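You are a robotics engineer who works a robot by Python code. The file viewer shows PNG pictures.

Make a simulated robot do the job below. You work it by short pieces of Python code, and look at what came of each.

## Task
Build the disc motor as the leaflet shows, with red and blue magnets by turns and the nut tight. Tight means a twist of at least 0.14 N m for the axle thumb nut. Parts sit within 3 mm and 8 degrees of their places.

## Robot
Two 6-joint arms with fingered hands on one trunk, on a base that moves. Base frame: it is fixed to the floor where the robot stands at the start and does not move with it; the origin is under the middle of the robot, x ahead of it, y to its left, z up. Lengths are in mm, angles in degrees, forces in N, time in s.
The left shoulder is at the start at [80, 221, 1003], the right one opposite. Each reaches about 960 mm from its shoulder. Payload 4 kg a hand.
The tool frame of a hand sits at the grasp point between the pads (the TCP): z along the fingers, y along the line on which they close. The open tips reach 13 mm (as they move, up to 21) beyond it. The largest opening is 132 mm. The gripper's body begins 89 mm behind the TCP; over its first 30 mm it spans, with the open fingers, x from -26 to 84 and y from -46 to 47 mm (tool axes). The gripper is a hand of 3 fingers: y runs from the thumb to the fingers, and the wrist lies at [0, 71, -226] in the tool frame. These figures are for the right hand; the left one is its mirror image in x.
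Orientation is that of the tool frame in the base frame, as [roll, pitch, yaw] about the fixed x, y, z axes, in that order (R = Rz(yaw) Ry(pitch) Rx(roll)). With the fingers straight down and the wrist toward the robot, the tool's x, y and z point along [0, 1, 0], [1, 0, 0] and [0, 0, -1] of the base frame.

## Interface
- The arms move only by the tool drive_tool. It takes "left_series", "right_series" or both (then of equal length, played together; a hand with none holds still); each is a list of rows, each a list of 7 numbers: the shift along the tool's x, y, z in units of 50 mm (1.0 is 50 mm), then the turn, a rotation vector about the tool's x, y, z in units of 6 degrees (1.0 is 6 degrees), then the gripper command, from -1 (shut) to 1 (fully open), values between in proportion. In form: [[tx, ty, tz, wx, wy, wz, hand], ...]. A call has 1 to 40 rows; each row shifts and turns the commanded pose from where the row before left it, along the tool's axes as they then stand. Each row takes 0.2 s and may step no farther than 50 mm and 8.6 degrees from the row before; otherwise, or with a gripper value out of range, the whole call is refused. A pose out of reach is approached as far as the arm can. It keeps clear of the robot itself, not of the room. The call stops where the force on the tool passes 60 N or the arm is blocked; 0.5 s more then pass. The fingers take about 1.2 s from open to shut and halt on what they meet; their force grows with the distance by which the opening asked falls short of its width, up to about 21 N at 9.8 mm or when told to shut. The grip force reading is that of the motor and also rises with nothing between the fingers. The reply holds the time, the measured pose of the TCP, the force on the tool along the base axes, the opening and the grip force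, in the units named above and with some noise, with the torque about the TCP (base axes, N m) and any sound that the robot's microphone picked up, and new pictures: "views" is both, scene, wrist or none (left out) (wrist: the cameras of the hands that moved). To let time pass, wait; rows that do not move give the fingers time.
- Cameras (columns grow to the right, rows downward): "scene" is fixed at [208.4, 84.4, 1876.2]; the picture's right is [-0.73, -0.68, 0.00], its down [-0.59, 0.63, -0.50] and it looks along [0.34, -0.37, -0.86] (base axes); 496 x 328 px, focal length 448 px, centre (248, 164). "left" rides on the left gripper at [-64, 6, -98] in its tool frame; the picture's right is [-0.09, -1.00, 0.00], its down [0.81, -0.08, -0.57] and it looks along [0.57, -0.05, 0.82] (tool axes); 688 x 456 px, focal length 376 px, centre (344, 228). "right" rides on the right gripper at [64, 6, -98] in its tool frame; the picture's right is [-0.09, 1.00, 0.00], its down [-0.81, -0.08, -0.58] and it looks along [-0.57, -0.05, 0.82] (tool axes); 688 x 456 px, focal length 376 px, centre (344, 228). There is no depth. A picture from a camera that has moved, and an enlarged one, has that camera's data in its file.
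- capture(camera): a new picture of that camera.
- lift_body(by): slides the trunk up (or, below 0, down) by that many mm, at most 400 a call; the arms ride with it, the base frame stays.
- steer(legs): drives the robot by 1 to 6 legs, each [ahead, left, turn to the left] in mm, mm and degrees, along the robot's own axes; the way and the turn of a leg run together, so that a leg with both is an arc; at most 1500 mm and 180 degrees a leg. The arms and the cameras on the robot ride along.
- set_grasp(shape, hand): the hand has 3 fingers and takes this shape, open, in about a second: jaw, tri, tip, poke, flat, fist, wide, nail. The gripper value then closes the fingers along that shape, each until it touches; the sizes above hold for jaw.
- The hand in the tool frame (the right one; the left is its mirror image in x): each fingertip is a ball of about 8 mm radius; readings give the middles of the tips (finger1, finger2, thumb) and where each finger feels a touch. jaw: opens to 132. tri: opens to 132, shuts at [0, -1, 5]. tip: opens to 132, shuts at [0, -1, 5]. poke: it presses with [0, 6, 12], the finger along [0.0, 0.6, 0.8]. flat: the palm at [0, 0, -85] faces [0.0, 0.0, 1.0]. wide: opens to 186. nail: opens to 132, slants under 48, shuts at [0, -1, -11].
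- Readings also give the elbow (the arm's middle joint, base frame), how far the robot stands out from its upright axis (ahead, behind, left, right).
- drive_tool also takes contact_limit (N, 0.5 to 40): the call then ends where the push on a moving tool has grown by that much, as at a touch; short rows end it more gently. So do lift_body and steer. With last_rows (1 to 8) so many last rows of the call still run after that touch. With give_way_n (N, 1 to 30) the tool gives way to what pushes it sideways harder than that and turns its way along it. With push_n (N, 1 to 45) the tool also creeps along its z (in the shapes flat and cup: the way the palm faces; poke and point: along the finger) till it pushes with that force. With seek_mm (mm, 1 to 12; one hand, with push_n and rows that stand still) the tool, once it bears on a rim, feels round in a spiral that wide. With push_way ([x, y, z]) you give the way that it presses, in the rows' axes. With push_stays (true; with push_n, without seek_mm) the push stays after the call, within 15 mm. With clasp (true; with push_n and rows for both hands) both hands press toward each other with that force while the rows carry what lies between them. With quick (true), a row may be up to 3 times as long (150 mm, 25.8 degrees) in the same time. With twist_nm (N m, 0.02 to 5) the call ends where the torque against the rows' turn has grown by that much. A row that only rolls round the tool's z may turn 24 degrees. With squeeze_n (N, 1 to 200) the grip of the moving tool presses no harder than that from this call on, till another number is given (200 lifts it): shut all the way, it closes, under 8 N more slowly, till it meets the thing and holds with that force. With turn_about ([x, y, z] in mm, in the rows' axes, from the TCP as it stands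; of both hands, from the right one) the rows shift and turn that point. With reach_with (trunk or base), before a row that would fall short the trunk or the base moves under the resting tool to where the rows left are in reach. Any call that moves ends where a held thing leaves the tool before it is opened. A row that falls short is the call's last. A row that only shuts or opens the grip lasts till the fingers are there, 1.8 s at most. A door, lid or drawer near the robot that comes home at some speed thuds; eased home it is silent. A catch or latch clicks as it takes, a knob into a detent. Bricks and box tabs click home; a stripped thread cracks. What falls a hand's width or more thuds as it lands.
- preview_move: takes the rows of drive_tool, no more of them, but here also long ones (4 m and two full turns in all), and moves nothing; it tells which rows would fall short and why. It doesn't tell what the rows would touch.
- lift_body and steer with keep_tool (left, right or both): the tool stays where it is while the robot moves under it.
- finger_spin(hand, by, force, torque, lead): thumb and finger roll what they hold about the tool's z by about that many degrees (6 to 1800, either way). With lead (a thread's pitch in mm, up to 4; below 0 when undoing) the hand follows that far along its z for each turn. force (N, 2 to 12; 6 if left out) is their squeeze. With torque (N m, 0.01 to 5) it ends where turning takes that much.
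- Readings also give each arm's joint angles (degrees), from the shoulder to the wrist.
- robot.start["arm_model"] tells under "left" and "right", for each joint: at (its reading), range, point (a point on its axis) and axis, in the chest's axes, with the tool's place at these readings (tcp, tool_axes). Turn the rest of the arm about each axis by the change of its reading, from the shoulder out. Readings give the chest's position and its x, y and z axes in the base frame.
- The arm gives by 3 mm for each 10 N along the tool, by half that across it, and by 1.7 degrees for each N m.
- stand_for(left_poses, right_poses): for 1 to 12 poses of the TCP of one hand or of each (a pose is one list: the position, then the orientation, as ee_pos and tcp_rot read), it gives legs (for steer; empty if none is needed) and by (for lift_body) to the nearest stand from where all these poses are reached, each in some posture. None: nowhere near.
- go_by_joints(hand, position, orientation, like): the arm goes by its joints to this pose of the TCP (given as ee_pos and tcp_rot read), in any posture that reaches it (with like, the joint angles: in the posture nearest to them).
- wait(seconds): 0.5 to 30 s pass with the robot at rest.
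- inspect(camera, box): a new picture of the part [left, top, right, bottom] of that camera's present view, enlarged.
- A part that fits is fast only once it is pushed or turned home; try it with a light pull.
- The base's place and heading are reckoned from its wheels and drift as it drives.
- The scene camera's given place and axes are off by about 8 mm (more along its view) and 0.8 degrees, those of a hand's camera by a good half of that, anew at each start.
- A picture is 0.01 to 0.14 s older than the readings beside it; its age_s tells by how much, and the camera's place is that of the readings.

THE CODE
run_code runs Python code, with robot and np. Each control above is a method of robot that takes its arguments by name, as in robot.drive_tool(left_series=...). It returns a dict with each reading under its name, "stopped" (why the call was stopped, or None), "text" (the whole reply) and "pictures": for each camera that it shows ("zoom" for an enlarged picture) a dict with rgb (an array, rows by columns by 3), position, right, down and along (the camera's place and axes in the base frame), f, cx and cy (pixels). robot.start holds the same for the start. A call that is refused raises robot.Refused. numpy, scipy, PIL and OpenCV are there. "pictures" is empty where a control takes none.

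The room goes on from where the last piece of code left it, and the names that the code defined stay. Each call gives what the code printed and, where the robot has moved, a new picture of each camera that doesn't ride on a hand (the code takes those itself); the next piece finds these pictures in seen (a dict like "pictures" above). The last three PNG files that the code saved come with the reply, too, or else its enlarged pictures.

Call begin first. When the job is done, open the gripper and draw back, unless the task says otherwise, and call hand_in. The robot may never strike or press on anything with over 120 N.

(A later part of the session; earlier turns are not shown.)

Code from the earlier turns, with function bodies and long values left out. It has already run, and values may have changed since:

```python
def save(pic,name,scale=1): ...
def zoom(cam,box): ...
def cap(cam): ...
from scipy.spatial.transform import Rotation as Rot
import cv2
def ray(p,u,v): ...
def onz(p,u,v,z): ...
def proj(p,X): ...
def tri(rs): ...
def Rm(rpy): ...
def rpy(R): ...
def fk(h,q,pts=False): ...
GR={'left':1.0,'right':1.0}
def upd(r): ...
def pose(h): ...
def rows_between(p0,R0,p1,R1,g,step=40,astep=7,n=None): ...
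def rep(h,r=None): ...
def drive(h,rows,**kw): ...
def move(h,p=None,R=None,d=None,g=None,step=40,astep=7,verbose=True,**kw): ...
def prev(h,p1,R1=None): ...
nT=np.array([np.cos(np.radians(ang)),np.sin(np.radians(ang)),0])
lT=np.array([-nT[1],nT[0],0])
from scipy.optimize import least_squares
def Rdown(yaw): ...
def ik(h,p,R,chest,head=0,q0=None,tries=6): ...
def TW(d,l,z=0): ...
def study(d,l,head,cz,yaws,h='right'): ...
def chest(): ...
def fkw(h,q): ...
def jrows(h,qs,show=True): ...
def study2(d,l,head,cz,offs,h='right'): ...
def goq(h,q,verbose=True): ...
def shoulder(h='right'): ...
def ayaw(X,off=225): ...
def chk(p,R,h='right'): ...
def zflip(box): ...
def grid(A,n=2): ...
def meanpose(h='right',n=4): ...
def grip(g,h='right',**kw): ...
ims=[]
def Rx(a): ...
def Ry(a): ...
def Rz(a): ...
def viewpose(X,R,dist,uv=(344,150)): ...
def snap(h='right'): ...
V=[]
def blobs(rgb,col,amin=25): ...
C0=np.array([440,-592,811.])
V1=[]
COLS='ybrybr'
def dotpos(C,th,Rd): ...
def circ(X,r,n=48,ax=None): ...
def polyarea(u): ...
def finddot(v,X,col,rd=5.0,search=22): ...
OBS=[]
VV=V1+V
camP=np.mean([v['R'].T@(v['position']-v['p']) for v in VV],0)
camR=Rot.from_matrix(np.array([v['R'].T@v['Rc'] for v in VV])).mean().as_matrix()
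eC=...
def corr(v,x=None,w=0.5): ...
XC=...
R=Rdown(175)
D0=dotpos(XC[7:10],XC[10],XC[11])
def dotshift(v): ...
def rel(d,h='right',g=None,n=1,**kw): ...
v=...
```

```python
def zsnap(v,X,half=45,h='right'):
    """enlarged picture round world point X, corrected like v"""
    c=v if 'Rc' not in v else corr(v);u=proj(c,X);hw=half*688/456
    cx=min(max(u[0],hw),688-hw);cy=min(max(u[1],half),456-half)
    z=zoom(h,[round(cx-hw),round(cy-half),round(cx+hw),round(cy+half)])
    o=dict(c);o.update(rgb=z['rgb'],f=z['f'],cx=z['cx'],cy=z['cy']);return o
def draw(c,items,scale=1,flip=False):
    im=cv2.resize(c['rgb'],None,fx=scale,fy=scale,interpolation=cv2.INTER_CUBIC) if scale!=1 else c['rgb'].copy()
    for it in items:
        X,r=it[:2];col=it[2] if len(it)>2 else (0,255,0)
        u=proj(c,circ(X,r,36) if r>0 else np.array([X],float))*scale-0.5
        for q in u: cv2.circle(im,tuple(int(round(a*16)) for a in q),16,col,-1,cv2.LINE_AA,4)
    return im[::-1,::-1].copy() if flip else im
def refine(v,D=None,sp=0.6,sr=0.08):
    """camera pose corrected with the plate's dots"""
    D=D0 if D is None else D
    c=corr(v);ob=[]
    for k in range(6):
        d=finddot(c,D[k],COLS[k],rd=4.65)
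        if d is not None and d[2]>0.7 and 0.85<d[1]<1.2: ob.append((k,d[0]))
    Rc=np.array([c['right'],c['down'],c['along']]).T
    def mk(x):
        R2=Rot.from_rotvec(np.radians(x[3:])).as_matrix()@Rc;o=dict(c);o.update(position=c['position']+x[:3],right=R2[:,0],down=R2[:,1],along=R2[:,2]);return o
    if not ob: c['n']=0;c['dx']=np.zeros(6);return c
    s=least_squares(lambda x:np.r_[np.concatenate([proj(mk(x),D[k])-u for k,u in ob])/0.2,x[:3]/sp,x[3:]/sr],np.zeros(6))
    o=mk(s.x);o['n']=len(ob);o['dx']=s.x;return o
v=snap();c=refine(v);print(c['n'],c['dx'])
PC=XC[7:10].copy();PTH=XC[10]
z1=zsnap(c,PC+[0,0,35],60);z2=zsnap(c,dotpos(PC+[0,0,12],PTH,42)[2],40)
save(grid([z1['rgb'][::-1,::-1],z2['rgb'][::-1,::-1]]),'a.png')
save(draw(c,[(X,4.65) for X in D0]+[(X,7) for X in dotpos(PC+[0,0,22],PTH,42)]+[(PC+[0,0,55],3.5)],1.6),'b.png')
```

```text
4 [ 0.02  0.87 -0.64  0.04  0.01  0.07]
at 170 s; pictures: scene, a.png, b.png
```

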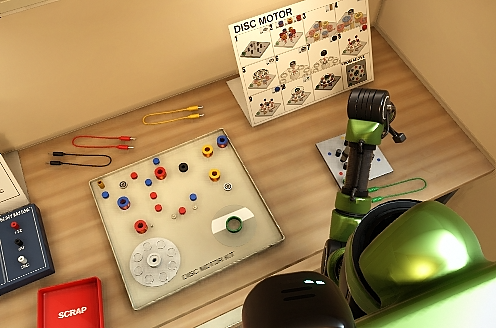

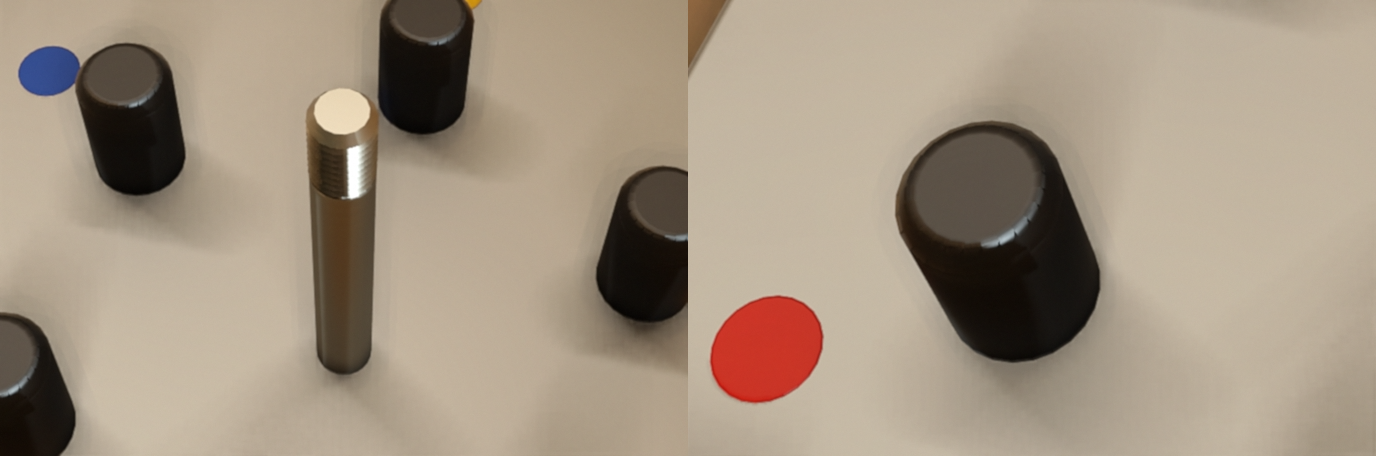

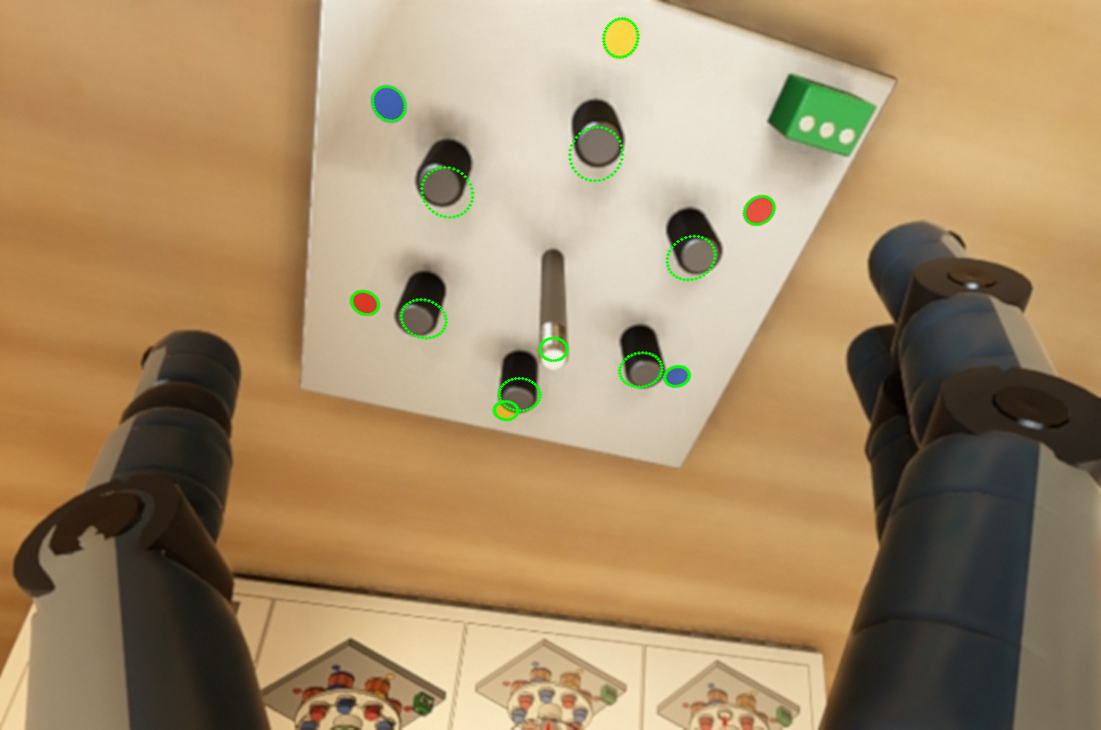

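```python
from scipy.ndimage import map_coordinates,gaussian_filter1d
def edges(c,X,r,sm,angs,pol=0,chan=None,Rax=None,minc=4):
    im=c['rgb'].astype(np.float32) if chan is None else chan(c['rgb'].astype(np.float32))[...,None]
    H,W=im.shape[:2];out=[]
    A=np.eye(3) if Rax is None else Rax
    ts=np.linspace(-sm,sm,41)
    for a in angs:
        e=A@np.array([np.cos(a),np.sin(a),0]);u=proj(c,X+np.outer(r+ts,e))
        if u[:,0].min()<1 or u[:,1].min()<1 or u[:,0].max()>W-1 or u[:,1].max()>H-1: continue
        pr=np.stack([map_coordinates(im[...,k],[u[:,1]-.5,u[:,0]-.5],order=1) for k in range(im.shape[2])],1)
        L=np.linalg.norm(u[-1]-u[0])/40
        g=gaussian_filter1d(pr,max(0.8,0.9/L),axis=0,order=1,mode='nearest')/L
        s=np.linalg.norm(g,axis=1) if pol==0 else np.maximum(0,pol*g.mean(1))
        i=int(np.argmax(s*np.exp(-0.5*(ts/sm/1.2)**2)))
        while 0<i<40 and s[i+1]>s[i]: i+=1
        while 0<i<40 and s[i-1]>s[i]: i-=1
        if i in(0,40) or s[i]<minc: continue
        d=0.5*(s[i-1]-s[i+1])/(s[i-1]-2*s[i]+s[i+1]-1e-9)
        out.append(proj(c,X+(r+ts[i]+d*sm/20)*e))
    return np.array(out).reshape(-1,2)
def backz(c,U,z):
    d=np.array(c['along'])+np.outer((U[:,0]-c['cx'])/c['f'],c['right'])+np.outer((U[:,1]-c['cy'])/c['f'],c['down'])
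    o=np.array(c['position']);return o+d*((z-o[2])/d[:,2])[:,None]
def fitc(cs,X,r,free='xy',sms=(2,1,0.6),arc=None,pol=0,chan=None,n=60,minc=4):
    """arc: (from,to) degrees measured from the direction toward the camera"""
    if isinstance(cs,dict): cs=[cs]
    x=np.r_[np.array(X,float),r];idx=['xyzr'.index(k) for k in free]
    for sm in sms:
        Us=[]
        for c in cs:
            a0=np.arctan2(c['position'][1]-x[1],c['position'][0]-x[0])
            angs=a0+np.radians(np.linspace(*(arc or(0,360)),n,endpoint=arc is not None))
            Us.append(edges(c,x[:3],x[3],sm,angs,pol,chan,minc=minc))
        def res(y):
            xx=x.copy();xx[idx]=y
            return np.concatenate([np.linalg.norm(backz(c,U,xx[2])[:,:2]-xx[:2],axis=1)-xx[3] for c,U in zip(cs,Us)])
        if sum(len(U) for U in Us)<6: return x,9,0
        s=least_squares(res,x[idx],loss='cauchy',f_scale=max(0.08,sm/6));x[idx]=s.x
    e=res(s.x)
    return x,round(float(np.median(abs(e))),3),round(float((abs(e)<0.25).sum()/(n*len(cs))),2)
CS=[refine(v) for v in V1]
for k in range(6):
    print(k,fitc(CS,dotpos(PC+[0,0,21],PTH,44)[k],4.8,'xyzr',pol=-1,arc=(-100,100),sms=(2.5,1.5,1)))
print(fitc([CS[i] for i in(0,1,6,7,8,9,11)],PC+[0,0,59],2.3,'xyzr',pol=-1,sms=(2,1.5,1)))
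print(fitc(z1,PC+[0,0,59],2.3,'zr',pol=-1,sms=(2,1,.5)))
print(fitc(z2,dotpos(PC,PTH,44)[2],6.3,'xyr',pol=1,arc=(-80,80)),dotpos(PC,PTH,44)[2])
print(fitc(z1,PC,3.2,'xyr',pol=1,arc=(-80,80)),PC)
print(dotpos(PC,PTH,44))
```

```text
0 (array([ 472.01, -606.07,  833.84,    5.17]), 0.132, 0.77)
1 (array([ 468.5 , -561.43,  833.9 ,    5.09]), 0.13, 0.79)
2 (array([ 428.1 , -542.09,  833.93,    5.17]), 0.143, 0.78)
3 (array([ 391.2 , -567.29,  834.02,    5.4 ]), 0.157, 0.75)
4 (array([ 394.59, -611.99,  834.05,    5.44]), 0.138, 0.81)
5 (array([ 435.03, -631.43,  833.84,    5.29]), 0.139, 0.8)
(array([ 431.75, -586.59,  872.32,    2.96]), 0.058, 1.0)
(array([ 431.78, -586.55,  872.55,    2.98]), 0.019, 1.0)
(array([ 428.5 , -541.76,  812.93,    6.91]), 0.016, 1.0) [ 428.47 -542.68  812.93]
(array([ 431.88, -586.59,  812.93,    3.84]), 0.011, 1.0) [ 431.78 -586.55  812.93]
[[ 471.43 -605.62  812.93]
 [ 468.12 -561.75  812.93]
 [ 428.47 -542.68  812.93]
 [ 392.13 -567.49  812.93]
 [ 395.44 -611.36  812.93]
 [ 435.09 -630.43  812.93]]
at 170 s; pictures: none, as the robot has not moved
```

```python
CMD={}
def sync(h='right'):
    p,R=pose(h);CMD[h]=[p,R]
_drive=lambda h,rows,**kw: upd(robot.drive_tool(**{h+'_series':rows},**{'views':'none',**kw}))
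def drive(h,rows,**kw):
    r=_drive(h,rows,**kw);GR[h]=rows[-1][6]
    if h not in CMD: sync(h);return r
    p,R=CMD[h]
    for w in rows:
        p=p+R@np.array(w[:3])*50;R=R@Rot.from_rotvec(np.radians(np.array(w[3:6])*6)).as_matrix()
    CMD[h]=[p,R]
    if r['stopped'] or 'push_n' in kw or 'give_way_n' in kw: sync(h)
    return r
def move(h,p=None,R=None,d=None,g=None,step=30,astep=5,verbose=True,n=None,**kw):
    if h not in CMD: sync(h)
    p0,R0=CMD[h]
    p1=p0+np.array(d,float) if d is not None else (p0 if p is None else np.array(p,float))
    R1=R0 if R is None else R
    rows=rows_between(p0,R0,p1,R1,GR[h] if g is None else g,step,astep,n)
    for i in range(0,len(rows),40):
        r=drive(h,rows[i:i+40],**kw)
        if r['stopped']: break
    if verbose or r['stopped']: rep(h,r)
    e=np.linalg.norm(pose(h)[0]-CMD[h][0])
    if e>4: print('  off the command by',pose(h)[0]-CMD[h][0])
    return r
def snap(h='right'):
    upd(robot.wait(seconds=0.5))
    c=cap(h);c['p'],c['R']=pose(h)
    c['Rc']=np.array([c['right'],c['down'],c['along']]).T
    c['cmd']=[x.copy() for x in CMD[h]] if h in CMD else None
    return c
sync()
move('right',d=[0,0,35])
TV=[]
for (d,l,dist,off,ty) in[(790,-20,250,225,0),(770,-20,230,200,-15),(760,120,250,235,0),(800,200,250,215,-15),(780,230,240,240,0),(640,210,260,225,0),(620,170,260,205,-15),(680,120,240,225,-15),(600,20,260,225,0),(600,20,260,235,-20)]:
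    X=TW(d,l,812);R=Rdown(ayaw(X,off))@Ry(ty);p=viewpose(X,R,dist,(344,160));k=chk(p,R);print(np.round(p),k)
    if not k or abs(k[0][4])>113 or abs(k[0][5])>168: continue
    r=move('right',p,R,verbose=False)
    if r['stopped']: break
    TV.append(snap());print('   err',TV[-1]['p']-CMD['right'][0])
save(grid([v['rgb'] for v in TV[:6]],2),'a.png');save(grid([v['rgb'] for v in TV[6:]],2),'b.png')
```

```text
right pos [ 413.3 -588.7  931.8] rot [-179.9    0.   175.2] F [-0.3  0.  -0.5] M [-0.05 -0.01 -0.02] w 131.6 gf 0.0 stop None t 171.0
[ 687. -333.  941.] ([3.0, 26.0, 104.0, -29.0, -100.0, -145.0], 'elbow z', 973, 'depth', 425)
   err [-0.17  0.72  1.88]
[ 646. -310.  911.] ([2.0, 13.0, 117.0, -35.0, -101.0, -117.0], 'elbow z', 936, 'depth', 350)
   err [-0.06  1.47  0.49]
[ 722. -205.  941.] ([-10.0, 26.0, 104.0, -22.0, -96.0, -153.0], 'elbow z', 972, 'depth', 413)
   err [0.82 0.51 1.18]
[ 758. -158.  926.] ([-13.0, 25.0, 102.0, -23.0, -91.0, -129.0], 'elbow z', 967, 'depth', 402)
   err [-0.68  1.2   2.42]
[ 792. -113.  932.] ([-18.0, 34.0, 89.0, -19.0, -87.0, -155.0], 'elbow z', 1003, 'depth', 438)
   err [ 1.34 -0.59  1.85]
[645. -82. 950.] ([-26.0, 19.0, 118.0, -30.0, -106.0, -148.0], 'elbow z', 950, 'depth', 352)
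   err [1.15 0.72 1.7 ]
[ 572. -118.  934.] ([-22.0, 2.0, 136.0, -32.0, -106.0, -126.0], 'elbow z', 920, 'depth', 272)
   err [0.68 1.04 1.84]
[ 628. -191.  918.] ([-6.0, 7.0, 127.0, -15.0, -94.0, -142.0], 'elbow z', 925, 'depth', 307)
   err [ 0.41 -0.29  0.91]
[ 526. -232.  950.] ([-7.0, 5.0, 139.0, -32.0, -112.0, -151.0], 'elbow z', 922, 'depth', 293)
   err [ 0.91 -0.39  1.1 ]
[ 501. -271.  926.] ([19.0, -8.0, 145.0, 6.0, -93.0, -157.0], 'elbow z', 915, 'depth', 212)
   err [ 1.08 -0.19  1.47]
at 196 s; pictures: scene, a.png, b.png
```

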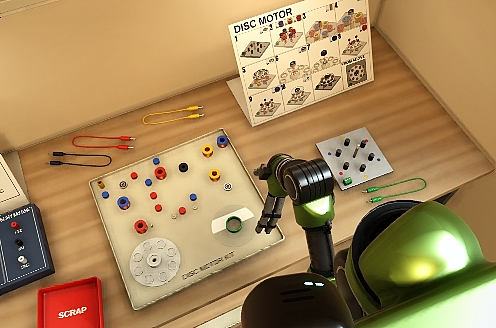

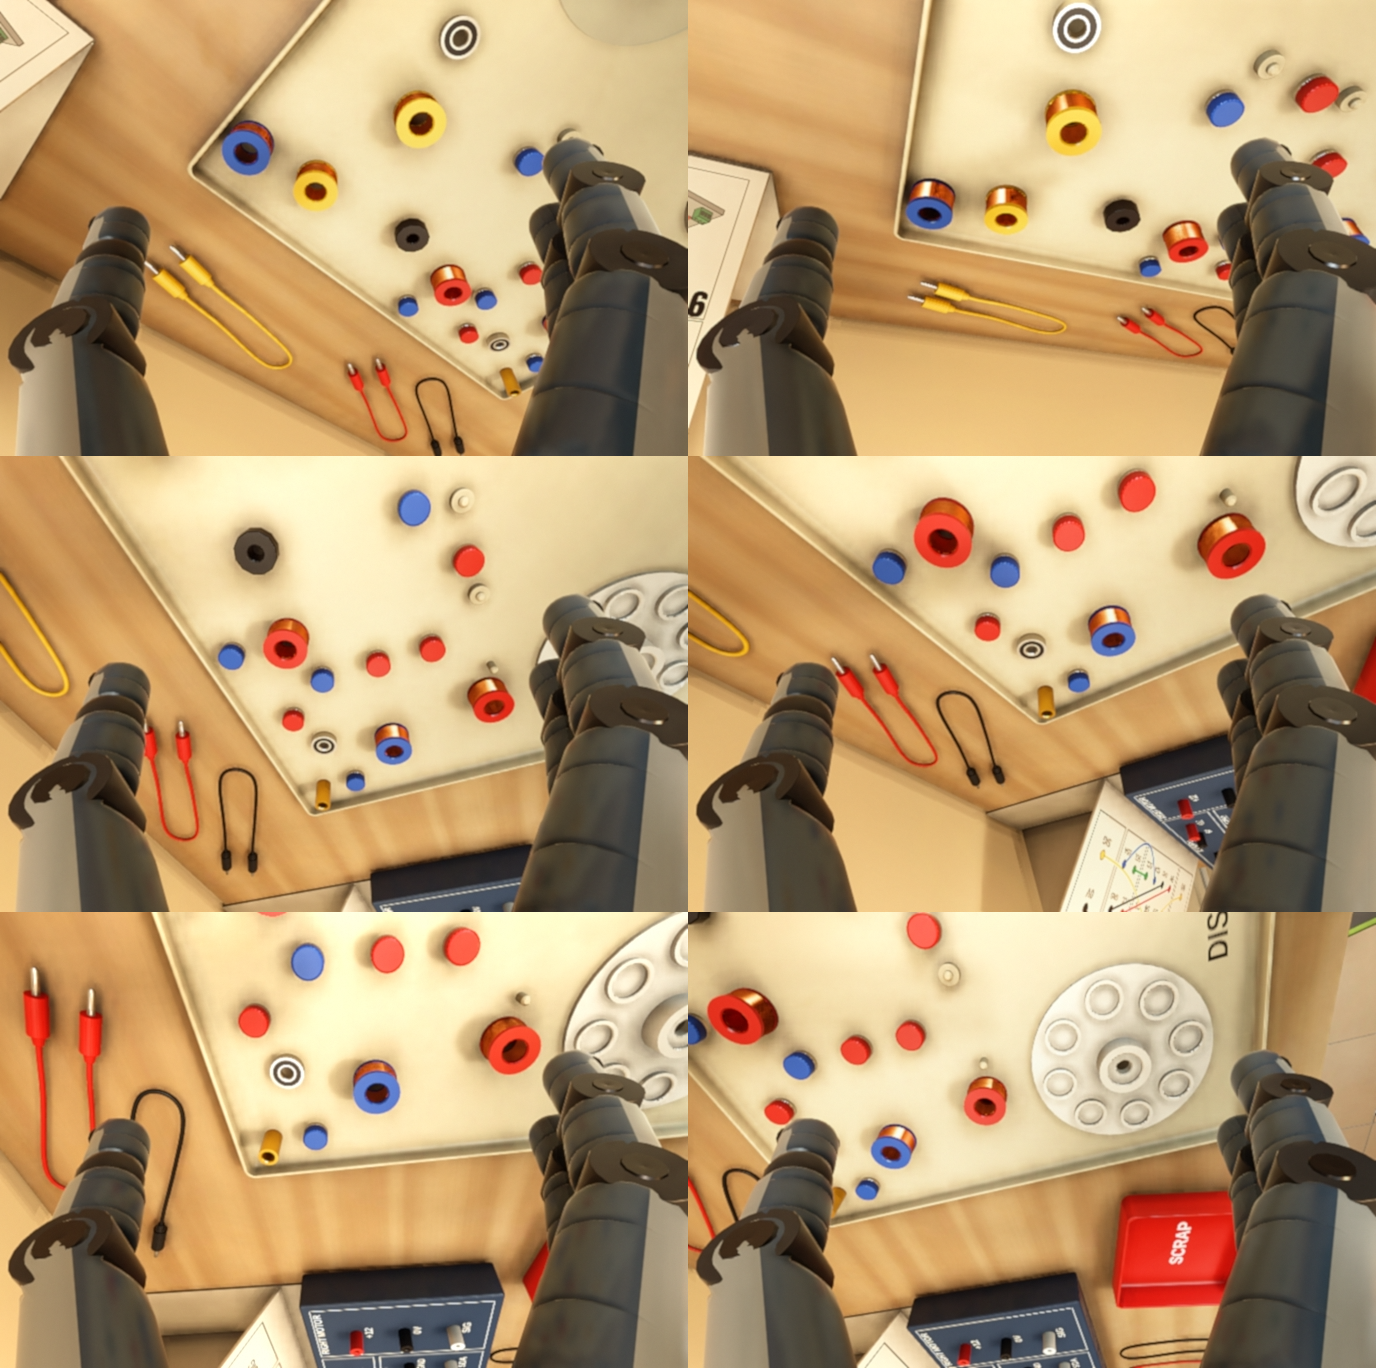

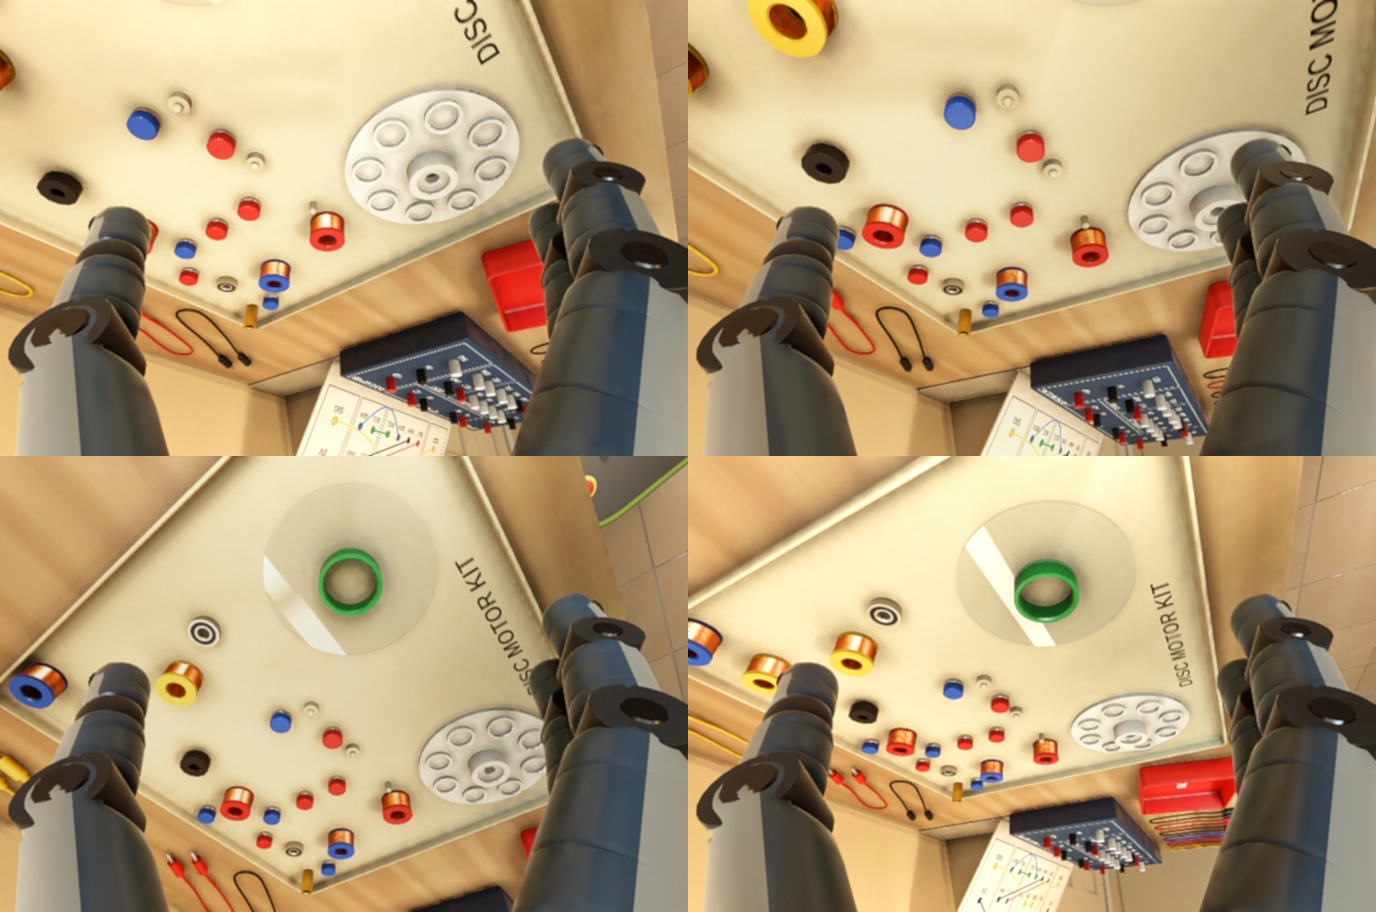

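```python
TC=[corr(v) for v in TV]
def px(i,x,y):
    j=i if i<6 else i-6
    return ray(TC[i],x-688*(j%2),y-456*(j//2))
obs=dict(
 cB1=[(0,247,152),(1,930,212),(8,32,690)],cY1=[(0,315,191),(1,1006,216)],cY2=[(0,421,123),(1,1073,132),(8,178,689)],
 cR1=[(0,452,291),(2,286,650),(3,943,540),(7,884,233)],cB2=[(2,394,750),(3,1112,638),(4,377,1093),(5,892,1152)],cR2=[(2,492,706),(3,1234,552),(4,513,1048),(5,986,1106)],
 nut=[(0,412,236),(1,1122,218),(2,256,552),(7,825,164)],be1=[(0,460,37),(1,1077,28),(8,203,632),(9,883,614)],be2=[(2,323,745),(3,1031,650),(4,287,1073)],
 sp=[(2,323,804),(3,1046,711),(4,269,1157)],
 mB1=[(1,1225,110),(2,414,508),(6,143,126),(7,960,113)],mB2=[(2,231,658),(3,889,569),(0,408,307)],mB3=[(2,322,681),(3,1005,573),(4,308,963),(5,798,1066)],mB4=[(2,356,783),(3,1078,683),(4,315,1139),(5,867,1191)],
 mR1=[(2,469,561),(6,221,146),(7,1030,149),(5,924,931)],mR2=[(2,432,650),(3,1137,492),(4,462,946),(5,910,1037)],mR3=[(2,378,665),(3,1068,535),(4,387,955),(5,855,1051)],mR4=[(2,293,720),(3,987,629),(4,254,1022),(5,778,1113)],
 rotor=[(5,1124,1066),(6,431,177),(8,490,771)],cover=[(8,350,583),(9,1046,597)],peg1=[(2,463,501),(6,178,107),(7,1008,100)],peg2=[(2,479,597),(5,948,975),(7,1053,172)],peg3=[(3,1228,497),(4,524,999),(5,984,1064)])
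PT={}
for n,o in obs.items():
    X,e=tri([px(*a) for a in o]);PT[n]=X
    r0={'cB':14.5,'cY':14.5,'cR':14.5,'nu':12,'be':10.5,'sp':5.5,'mB':8.5,'mR':8.5,'ro':16,'co':20,'pe':3.5}[n[:2]]
    f=fitc([TC[a[0]] for a in o],X,r0,'xyzr',sms=(2.5,1.5,1))
    print(n,X,np.round(max(e),1),f,'T',np.round([X@nT,X@lT]))
for a,b in[((0,190,170),(1,897,236)),((2,312,813),(4,248,1175))]: print(tri([px(*a),px(*b)]))
```

```text
cB1 [ 734.73 -374.14  821.99] 1.9 (array([ 736.1 , -374.04,  822.2 ,   15.33]), 0.189, 0.59) T [822. -70.]
cY1 [ 747.76 -323.43  815.98] 0.2 (array([ 745.96, -323.24,  819.73,   15.48]), 0.115, 0.72) T [815. -18.]
cY2 [ 674.98 -282.42  822.2 ] 0.7 (array([ 675.25, -282.65,  823.59,   15.28]), 0.198, 0.59) T [732.  -8.]
cR1 [ 790.17 -185.6   818.19] 0.8 (array([ 790.33, -185.62,  819.88,   15.25]), 0.163, 0.67) T [802. 125.]
cB2 [792.29 -61.63 820.96] 0.4 (array([791.81, -62.27, 823.16,  15.24]), 0.155, 0.65) T [757. 241.]
cR2 [708.2  -48.69 820.54] 1.4 (array([708.12, -48.57, 823.01,  14.9 ]), 0.164, 0.64) T [674. 221.]
nut [ 756.62 -241.41  813.26] 1.4 (array([ 756.74, -241.25,  815.43,   13.09]), 0.257, 0.42) T [792.  61.]
be1 [ 626.11 -283.79  810.97] 1.8 (array([ 627.28, -283.14,  809.49,    9.93]), 0.273, 0.46) T [687. -27.]
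be2 [839.28 -97.03 810.73] 0.9 (array([838.66, -97.2 , 812.29,   8.74]), 0.105, 0.76) T [814. 226.]
sp [880.51 -53.99 824.84] 0.4 (array([878.73, -55.45, 827.79,   3.88]), 0.117, 0.81) T [836. 281.]
mB1 [ 671.75 -197.67  811.82] 0.9 (array([ 672.4 , -197.62,  813.71,    9.09]), 0.244, 0.5) T [697.  70.]
mB2 [ 828.85 -204.41  810.32] 0.6 (array([ 828.88, -204.24,  812.64,    8.86]), 0.088, 0.83) T [845. 122.]
mB3 [ 792.63 -146.86  812.81] 0.9 (array([ 792.74, -146.73,  814.72,    8.76]), 0.185, 0.57) T [790. 162.]
mB4 [848.77 -44.42 812.56] 0.2 (array([848.33, -44.68, 814.81,   8.72]), 0.082, 0.83) T [803. 278.]
mR1 [ 664.48 -150.95  811.51] 0.4 (array([ 664.59, -150.64,  810.68,    9.84]), 0.305, 0.39) T [672. 110.]
mR2 [ 716.28 -114.59  813.07] 0.9 (array([ 716.15, -114.32,  815.09,    8.62]), 0.196, 0.57) T [707. 163.]
mR3 [ 753.07 -129.92  812.66] 0.9 (array([ 752.83, -129.72,  814.86,    8.66]), 0.209, 0.54) T [747. 163.]
mR4 [ 837.47 -134.51  812.33] 0.8 (array([ 837.56, -134.23,  814.64,    8.72]), 0.129, 0.76) T [827. 191.]
rotor [615.28 -14.58 819.3 ] 0.9 (array([615.7 , -14.78, 820.21,  14.25]), 0.25, 0.43) T [576. 218.]
cover [ 537.15 -217.2   818.91] 0.3 (array([ 536.25, -217.55,  817.52,   20.46]), 0.148, 0.57) T [579.   1.]
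peg1 [ 649.03 -181.66  809.47] 1.1 (array([ 649.69, -181.63,  809.12,    3.04]), 0.166, 0.6) T [670.  76.]
peg2 [ 671.17 -125.16  808.53] 1.1 (array([ 670.86, -124.7 ,  808.23,    2.97]), 0.237, 0.48) T [669. 137.]
peg3 [692.05 -69.72 808.76] 0.5 (array([691.54, -70.1 , 812.32,   2.31]), 0.17, 0.57) T [667. 196.]
(array([ 767.17, -405.81,  814.22]), [0.5682557959724115, 0.5682557959724911])
(array([912.34, -38.62, 811.01]), [0.6615307574659636, 0.6615307574658581])
at 196 s; pictures: none, as the robot has not moved
```

```python
RcT=camR@Rot.from_rotvec(np.radians(XC[3:6])).as_matrix();pcT=camP+camR@XC[:3]
CT=dict(position=pcT,right=RcT[:,0],down=RcT[:,1],along=RcT[:,2],f=376.4,cx=344,cy=228);print(pcT)
def onx(u,v,x):
    o,d=ray(CT,u,v);return np.round(o+d*(x-o[0])/d[0],1)
for name,P in dict(tip30=[((467,174),21),((567,237),23),((232,254),0),((110,306),11)],tip10=[((1117-688,176),21),((1213-688,236),23),((950-688,250),0),((828-688,304),11)],nail30=[((496,187),21),((637,251),23),((208,281),0),((45,335),11)]).items():
    print(name,[onx(*uv,x).tolist() for uv,x in P])
out=[]
for im,tips in[(ims[2],[[12,22,5],[-12,22,5],[0,-22.5,4]]),(ims[4],[[12,21,-12],[-12,21,-12],[0,-21,-13]])]:
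    im=im.copy()
    for t in tips:
        u=proj(CT,t);rr=376.4*8/((np.array(t)-pcT)@RcT[:,2]);cv2.circle(im,(int(u[0]),int(u[1])),int(rr),(0,255,0),1)
    out.append(im)
save(grid(out),'a.png')
v=snap();c=corr(v)
save(grid([zsnap(c,PT['cover']-[0,0,5],45)['rgb'][::-1,::-1],zsnap(c,PT['rotor'],38)['rgb'][::-1,::-1],zsnap(c,PT['be1'],25)['rgb'][::-1,::-1],zsnap(c,PT['cY2'],30)['rgb'][::-1,::-1]]),'b.png')
```

```text
[  68.93    9.34 -101.94]
tip30 [[21.0, 37.6, -12.4], [23.0, 47.5, -44.5], [0.0, -31.5, -11.8], [11.0, -49.2, -42.0]]
tip10 [[21.0, 27.8, -11.7], [23.0, 40.2, -43.3], [0.0, -22.3, -10.9], [11.0, -42.2, -42.0]]
nail30 [[21.0, 42.5, -20.4], [23.0, 57.0, -50.0], [0.0, -35.5, -23.4], [11.0, -59.7, -49.3]]
at 197 s; pictures: scene, a.png, b.png
```

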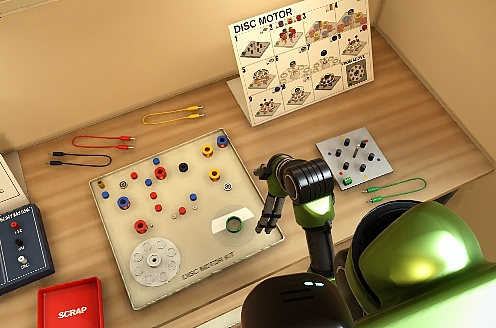

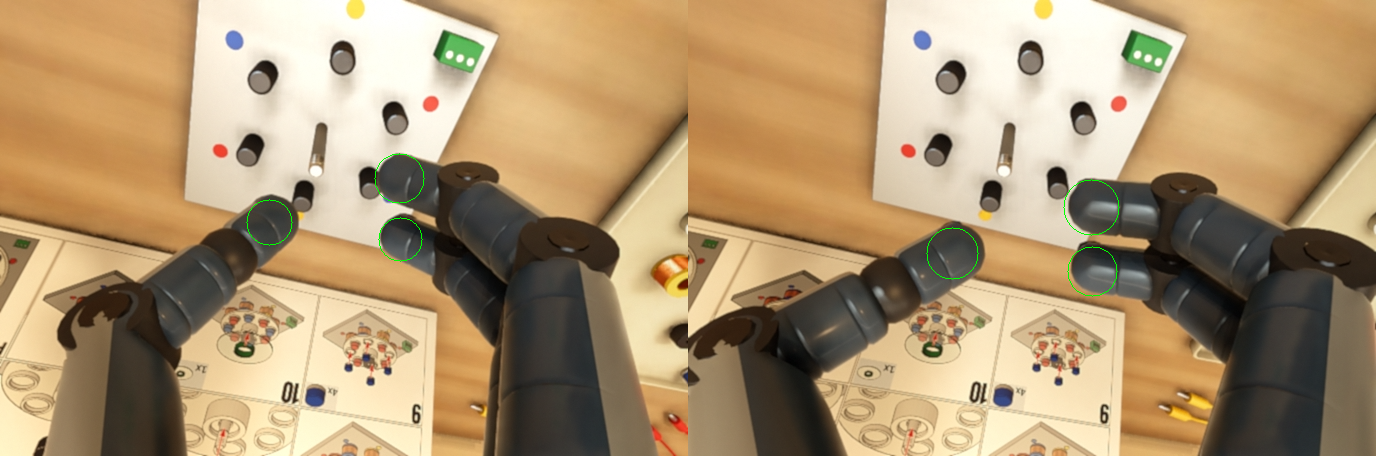

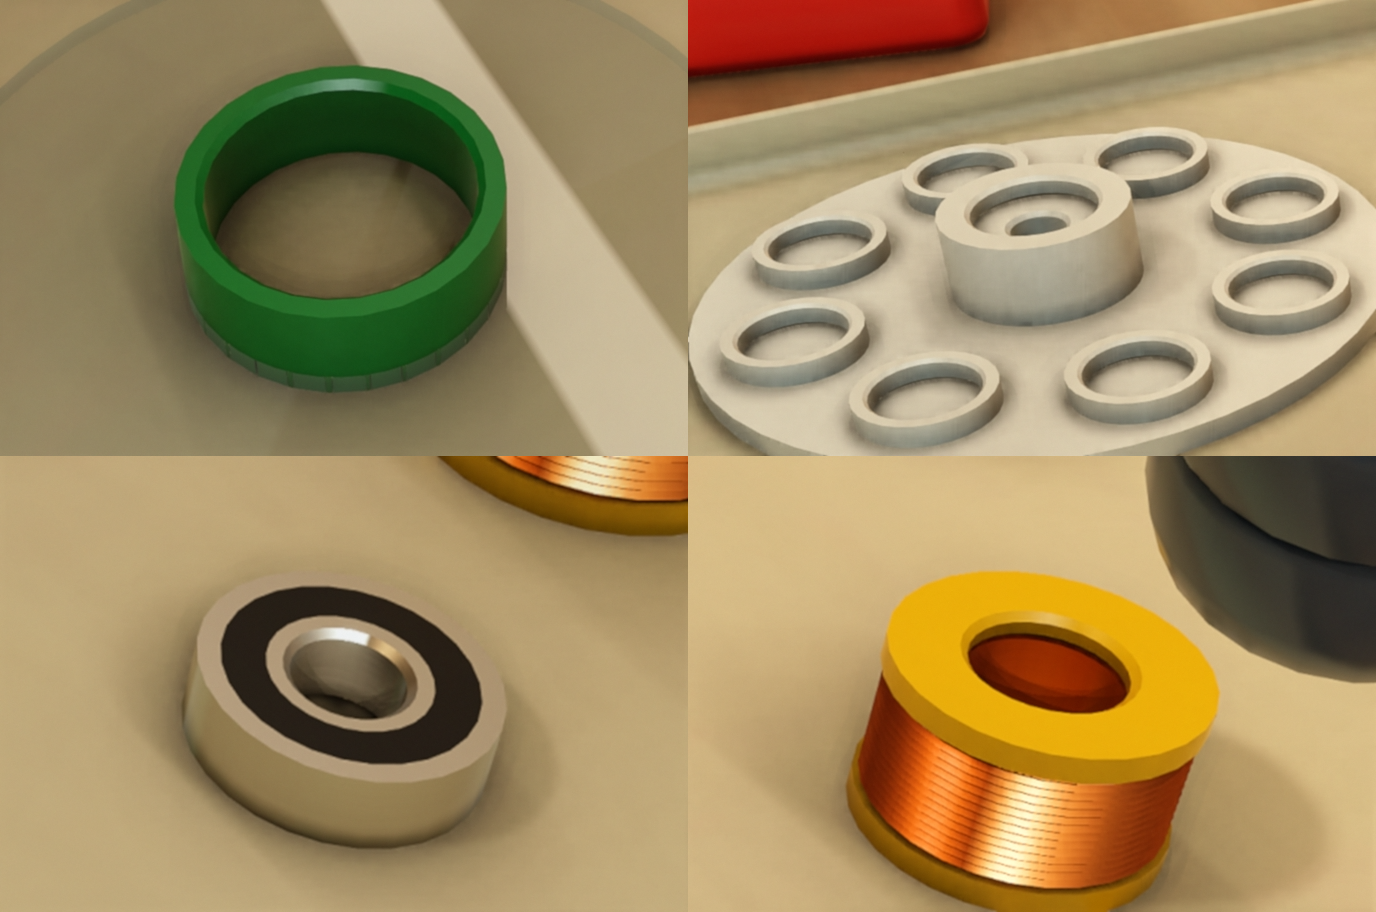

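```python
def handsph(w,shape='tip'):
    if shape=='tip':
        F=[(w/2+7,5,8),(w/2+22.5,-12,9),(0.37*w+36.5,-44,11.5),(38,-89,13)];T=[(-(w/2+8),4,9),(-(w/2+17),-11.5,9.5),(-(0.36*w+38.5),-42,12),(-38,-89,13)]
    else:
        F=[(w/2+6.5,-12,8),(w/2+28,-20,9),(0.37*w+46,-50,11.5),(38,-89,13)];T=[(-(w/2+6.5),-13,9),(-(w/2+21),-23.4,9.5),(-(0.36*w+49),-49,12),(-38,-89,13)]
    S=[]
    for x,ch in((12,F),(-12,F),(0,T)):
        ch=np.array(ch,float)
        for a,b in zip(ch[:-1],ch[1:]):
            for t in np.linspace(0,1,7): S.append(np.r_[x,a+(b-a)*t])
    return np.array(S)
ZT=804.5
DIM={'cB':(15.3,823),'cY':(15.3,823),'cR':(15.3,823),'nu':(13,816),'be':(11,812),'sp':(6,828),'mB':(9,815),'mR':(9,815),'ro':(17,824),'co':(20.5,818),'pe':(7,812)}
PT['cY1'][:2]=[745,-323.2]
INTRAY=set(PT)
c1=np.array([767.2,-405.8]);c2=np.array([912.3,-38.6]);eb=(c2-c1)/np.linalg.norm(c2-c1);ef=np.array([-eb[1],eb[0]])
RIM=[(np.r_[p,0],1.5,813.5,'rim') for p in [c1+eb*t for t in np.arange(0,395,2.)]+[c1+ef*t for t in np.arange(0,370,2.)]+[c2+ef*t for t in np.arange(0,370,2.)]]
def trayobs(skip):
    o=[(PT[n],*DIM[n[:2]],n) for n in INTRAY if n!=skip]
    if 'rotor' in INTRAY and skip!='rotor': o.append((PT['rotor'],61,813,'disc'))
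    return o+RIM
def clear(p,R,w,obs,shape='tip'):
    S=handsph(w,shape);C=p+S[:,:3]@R.T
    O=np.array([[o[0][0],o[0][1],o[1],o[2]] for o in obs])
    dh=np.maximum(np.linalg.norm(C[:,None,:2]-O[None,:,:2],axis=2)-O[None,:,2],0);dv=np.maximum(C[:,None,2]-O[None,:,3],0)
    D=np.hypot(dh,dv)-S[:,3:4];i=np.unravel_index(D.argmin(),D.shape)
    return round(float(D.min()),1),obs[i[1]][3]
def yc(r): return ((r+9)-np.sqrt((r+8)**2-144))/2-0.5
for n in['cB1','cY1','cY2','cR1','cB2','cR2']:
    a0=ayaw(PT[n],0);s=n+' az %d: '%a0
    for off in range(190,256,8):
        R=Rdown(a0+off);p=np.r_[PT[n][:2],822.5]-R@[0,yc(15.3),0]
        s+=' %d:%s'%(off,clear(p,R,38,trayobs(n))[0])
    print(s)
POST=dotpos(PC,PTH,44.85)
def plateobs(filled,skip=None):
    o=[(PC,4,872.5,'axle')]
    for k in range(6):
        if k!=skip:
            o.append((POST[k],7,834,'post%d'%k))
            if k in filled: o.append((POST[k],15.3,831.5,'coil%d'%k))
    o.append((onz(CS[8],2*245,2*(546-456),825),14,826,'term'))
    return o
for k in range(6):
  for filled in([],[(k+1)%6],[(k-1)%6],range(6)):
    s='post %d %s: '%(k,list(filled) if len(filled)<6 else 'all')
    for yaw in range(110,201,8):
        R=Rdown(yaw);p=np.r_[POST[k][:2],831+4]-R@[0,yc(15.3),0]
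        s+=' %d:%s'%(yaw,clear(p,R,34,plateobs(filled,k))[0])
    print(s)
cch,_=chest()
for dz in(0,80,150):
  for z in(835,875):
    s=''
    for yaw in range(110,201,15):
        so=ik('right',np.r_[PC[:2],z],Rdown(yaw),cch+[0,0,dz],-10.3,q0=[44,18,0,110,-25,-97,-140])
        s+=' %d:%s'%(yaw,np.round(so[0][[3,5,6]]).astype(int).tolist() if so else None)
    print(dz,z,s)
```

```text
cB1 az -21:  190:-0.6 198:-3.0 206:-4.5 214:-4.5 222:-3.5 230:-4.0 238:-3.9 246:-2.2 254:0.7
cY1 az -16:  190:-4.2 198:-2.6 206:0.2 214:4.0 222:8.2 230:12.7 238:14.3 246:12.8 254:11.9
cY2 az -13:  190:28.2 198:24.5 206:20.8 214:17.1 222:13.6 230:10.4 238:7.6 246:5.5 254:4.1
cR1 az -2:  190:-2.0 198:-3.8 206:-4.3 214:-3.5 222:-1.4 230:0.2 238:-1.8 246:-2.6 254:-2.0
cB2 az 9:  190:19.2 198:16.0 206:13.4 214:11.6 222:10.8 230:11.1 238:12.4 246:14.6 254:16.1
cR2 az 11:  190:5.9 198:4.3 206:3.4 214:3.1 222:3.4 230:4.3 238:5.6 246:4.0 254:1.0
post 0 []:  110:1.4 118:-0.5 126:-1.0 134:0.1 142:2.6 150:0.7 158:-1.1 166:-1.3 174:0.3 182:2.8 190:1.6 198:-0.5
post 0 [1]:  110:1.4 118:-0.5 126:-1.0 134:-0.5 142:-3.3 150:-5.2 158:-5.8 166:-5.3 174:-3.8 182:-2.0 190:-2.9 198:-4.5
post 0 [5]:  110:-4.9 118:-6.3 126:-6.6 134:-5.9 142:-4.0 150:-1.1 158:-1.1 166:-1.3 174:0.3 182:2.8 190:1.6 198:-0.5
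post 0 all:  110:-4.9 118:-6.3 126:-6.6 134:-5.9 142:-4.0 150:-5.2 158:-5.8 166:-5.3 174:-3.8 182:-2.0 190:-2.9 198:-4.5
post 1 []:  110:-3.6 118:-9.8 126:-11.2 134:-7.2 142:-1.1 150:5.0 158:6.3 166:2.9 174:0.3 182:-1.0 190:-0.6 198:1.2
post 1 [2]:  110:-3.6 118:-9.8 126:-11.2 134:-7.2 142:-1.1 150:5.0 158:6.3 166:2.9 174:0.3 182:-1.0 190:-0.6 198:-2.0
post 1 [0]:  110:-3.6 118:-9.8 126:-11.2 134:-7.2 142:-1.1 150:2.6 158:-0.9 166:-3.8 174:-5.8 182:-6.5 190:-6.4 198:-5.1
post 1 all:  110:-3.6 118:-9.8 126:-11.2 134:-7.2 142:-1.1 150:2.6 158:-0.9 166:-3.8 174:-5.8 182:-6.5 190:-6.4 198:-5.1
post 2 []:  110:1.4 118:-0.5 126:-1.0 134:0.1 142:2.6 150:6.0 158:5.5 166:-0.6 174:-6.7 182:-11.2 190:-10.3 198:-4.1
post 2 [3]:  110:-4.9 118:-6.3 126:-6.6 134:-5.9 142:-4.0 150:-1.1 158:2.3 166:-0.6 174:-6.7 182:-11.2 190:-10.3 198:-4.1
post 2 [1]:  110:-2.2 118:-0.5 126:-1.0 134:0.1 142:2.6 150:6.0 158:5.5 166:-0.6 174:-6.7 182:-11.2 190:-10.3 198:-4.1
post 2 all:  110:-4.9 118:-6.3 126:-6.6 134:-5.9 142:-4.0 150:-1.1 158:2.3 166:-0.6 174:-6.7 182:-11.2 190:-10.3 198:-4.1
post 3 []:  110:-0.7 118:1.4 126:3.1 134:0.4 142:-1.2 150:-1.2 158:0.5 166:2.9 174:0.3 182:-1.0 190:-0.6 198:1.2
post 3 [4]:  110:-0.7 118:1.4 126:3.1 134:0.4 142:-1.2 150:-1.2 158:-0.9 166:-3.8 174:-5.8 182:-6.5 190:-6.4 198:-5.1
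post 3 [2]:  110:-4.6 118:-3.1 126:-1.8 134:-3.7 142:-5.3 150:-5.9 158:-5.3 166:-3.5 174:-0.8 182:-1.0 190:-0.6 198:1.2
post 3 all:  110:-4.6 118:-3.1 126:-1.8 134:-3.7 142:-5.3 150:-5.9 158:-5.3 166:-3.8 174:-5.8 182:-6.5 190:-6.4 198:-5.1
post 4 []:  110:-10.7 118:-7.7 126:-4.3 134:-10.2 142:-10.7 150:-6.5 158:-1.1 166:-1.3 174:0.3 182:2.8 190:1.6 198:-0.5
post 4 [5]:  110:-10.7 118:-7.7 126:-4.3 134:-10.2 142:-10.7 150:-6.5 158:-1.1 166:-1.3 174:0.3 182:2.8 190:1.6 198:-0.5
post 4 [3]:  110:-10.7 118:-7.7 126:-4.3 134:-10.2 142:-10.7 150:-6.5 158:-5.8 166:-5.3 174:-3.8 182:-2.0 190:-2.9 198:-4.5
post 4 all:  110:-10.7 118:-7.7 126:-4.3 134:-10.2 142:-10.7 150:-6.5 158:-5.8 166:-5.3 174:-3.8 182:-2.0 190:-2.9 198:-4.5
post 5 []:  110:-0.7 118:1.4 126:3.1 134:0.4 142:-1.2 150:-1.2 158:-6.0 166:-10.7 174:-10.7 182:-4.7 190:-7.2 198:-10.7
post 5 [0]:  110:-4.6 118:-3.1 126:-1.8 134:-3.7 142:-5.3 150:-5.9 158:-6.0 166:-10.7 174:-10.7 182:-4.7 190:-7.2 198:-10.7
post 5 [4]:  110:-0.7 118:1.4 126:3.1 134:0.4 142:-1.2 150:-1.2 158:-6.0 166:-10.7 174:-10.7 182:-4.7 190:-7.2 198:-10.7
post 5 all:  110:-4.6 118:-3.1 126:-1.8 134:-3.7 142:-5.3 150:-5.9 158:-6.0 166:-10.7 174:-10.7 182:-4.7 190:-7.2 198:-10.7
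0 835  110:None 125:[94, -111, -104] 140:[98, -102, -115] 155:[101, -95, -127] 170:[104, -88, -140] 185:[106, -82, -154] 200:[108, -79, -169]
0 875  110:None 125:[97, -115, -108] 140:[101, -107, -119] 155:[105, -100, -131] 170:[108, -93, -143] 185:[110, -88, -156] 200:[111, -86, -170]
80 835  110:[79, -110, -83] 125:[84, -101, -95] 140:[88, -93, -107] 155:[92, -84, -120] 170:[95, -77, -134] 185:[97, -70, -150] 200:[98, -66, -167]
80 875  110:[85, -114, -87] 125:[89, -106, -99] 140:[93, -98, -111] 155:[97, -89, -124] 170:[100, -82, -137] 185:[102, -76, -152] 200:[103, -73, -168]
150 835  110:[67, -101, -75] 125:[72, -92, -87] 140:[76, -84, -100] 155:[80, -75, -113] 170:[84, -66, -128] 185:[86, -59, -145] 200:[87, -55, -165]
150 875  110:[75, -106, -79] 125:[79, -98, -92] 140:[83, -89, -104] 155:[87, -80, -117] 170:[90, -72, -132] 185:[92, -66, -148] 200:[94, -62, -166]
at 197 s; pictures: none, as the robot has not moved
```

```python
for n in['cY1','cB1','cY2','cR1','cB2','cR2']:
    a0=ayaw(PT[n],0);s=n+' az %d: '%a0
    for off in range(158,256,6):
        R=Rdown(a0+off);p=np.r_[PT[n][:2],823.5]-R@[0,yc(15.3),0]
        cl=clear(p,R,35,[o for o in trayobs(n) if not(n=='cB1' and o[3]=='cY1')])
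        s+=' %d:%s'%(off,cl[0])+(cl[1] if cl[0]<1 else '')
    print(s)
for k in range(6):
    s='post %d: '%k
    for yaw in range(110,201,6):
        R=Rdown(yaw);p=np.r_[POST[k][:2],843.5]-R@[0,yc(15.3),0]
        s+=' %d:%s'%(yaw,clear(p,R,35,plateobs(range(6),k))[0])
    print(s)
```

```text
cY1 az -16:  158:3.8 164:1.4 170:-0.6cB1 176:-2.0cB1 182:-2.6cB1 188:-2.6cB1 194:-1.9cB1 200:-0.5cB1 206:1.5 212:4.0 218:6.8 224:9.9 230:13.0 236:16.2 242:15.2 248:14.3 254:13.6
cB1 az -21:  158:-0.3rim 164:0.4rim 170:0.8rim 176:1.1 182:1.1 188:0.9rim 194:0.5rim 200:-0.2rim 206:-1.0rim 212:-1.8rim 218:-2.5rim 224:-3.0rim 230:-3.0rim 236:-2.9rim 242:-2.1rim 248:-0.5rim 254:1.6
cY2 az -13:  158:19.8 164:22.6 170:25.3 176:28.1 182:30.8 188:28.4 194:25.7 200:23.1 206:20.5 212:17.9 218:15.4 224:13.0 230:10.9 236:9.0 242:7.5 248:6.4 254:5.6
cR1 az -2:  158:-2.2mB3 164:-1.2mB3 170:0.1mB3 176:1.8 182:1.7 188:0.0mB3 194:-1.3mB3 200:-2.3mB3 206:-2.7mB3 212:-2.4mB3 218:-1.5mB3 224:-0.0mB3 230:1.6 236:0.2mB2 242:-0.6mB2 248:-0.8mB2 254:-0.3mB2
cB2 az 9:  158:22.9 164:23.5 170:23.5 176:23.8 182:23.6 188:21.1 194:18.7 200:16.6 206:14.9 212:13.6 218:12.8 224:12.6 230:12.8 236:13.7 242:14.9 248:16.7 254:17.4
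cR2 az 11:  158:0.4peg3 164:2.3 170:4.4 176:6.6 182:8.9 188:7.6 194:6.4 200:5.5 206:5.0 212:4.8 218:4.9 224:5.3 230:6.0 236:6.9 242:5.0 248:2.9 254:0.9peg3
post 0:  110:0.1 116:-0.4 122:-0.6 128:-0.6 134:-0.3 140:0.3 146:0.5 152:0.0 158:-0.0 164:0.2 170:0.8 176:1.9 182:3.3 188:3.0 194:1.6 200:0.6
post 1:  110:-3.6 116:-8.3 122:-10.8 128:-10.8 134:-7.2 140:-2.6 146:2.1 152:4.6 158:2.7 164:1.2 170:0.1 176:-0.4 182:-0.6 188:-0.6 194:-0.3 200:0.3
post 2:  110:0.1 116:-0.4 122:-0.6 128:-0.6 134:-0.3 140:0.3 146:1.5 152:3.1 158:5.1 164:1.0 170:-3.6 176:-8.3 182:-10.8 188:-10.8 194:-7.2 200:-2.6
post 3:  110:0.8 116:1.9 122:3.3 128:3.0 134:1.6 140:0.6 146:0.1 152:-0.1 158:0.1 164:0.6 170:0.1 176:-0.4 182:-0.6 188:-0.6 194:-0.3 200:0.3
post 4:  110:-10.2 116:-8.6 122:-3.9 128:-5.0 134:-9.6 140:-10.2 146:-9.5 152:-4.8 158:-0.3 164:0.2 170:0.8 176:1.9 182:3.3 188:3.0 194:1.6 200:0.6
post 5:  110:0.8 116:1.9 122:3.3 128:3.0 134:1.6 140:0.6 146:0.1 152:-1.3 158:-5.9 164:-10.2 170:-10.2 176:-8.6 182:-3.9 188:-5.0 194:-9.6 200:-10.2
at 197 s; pictures: none, as the robot has not moved
```

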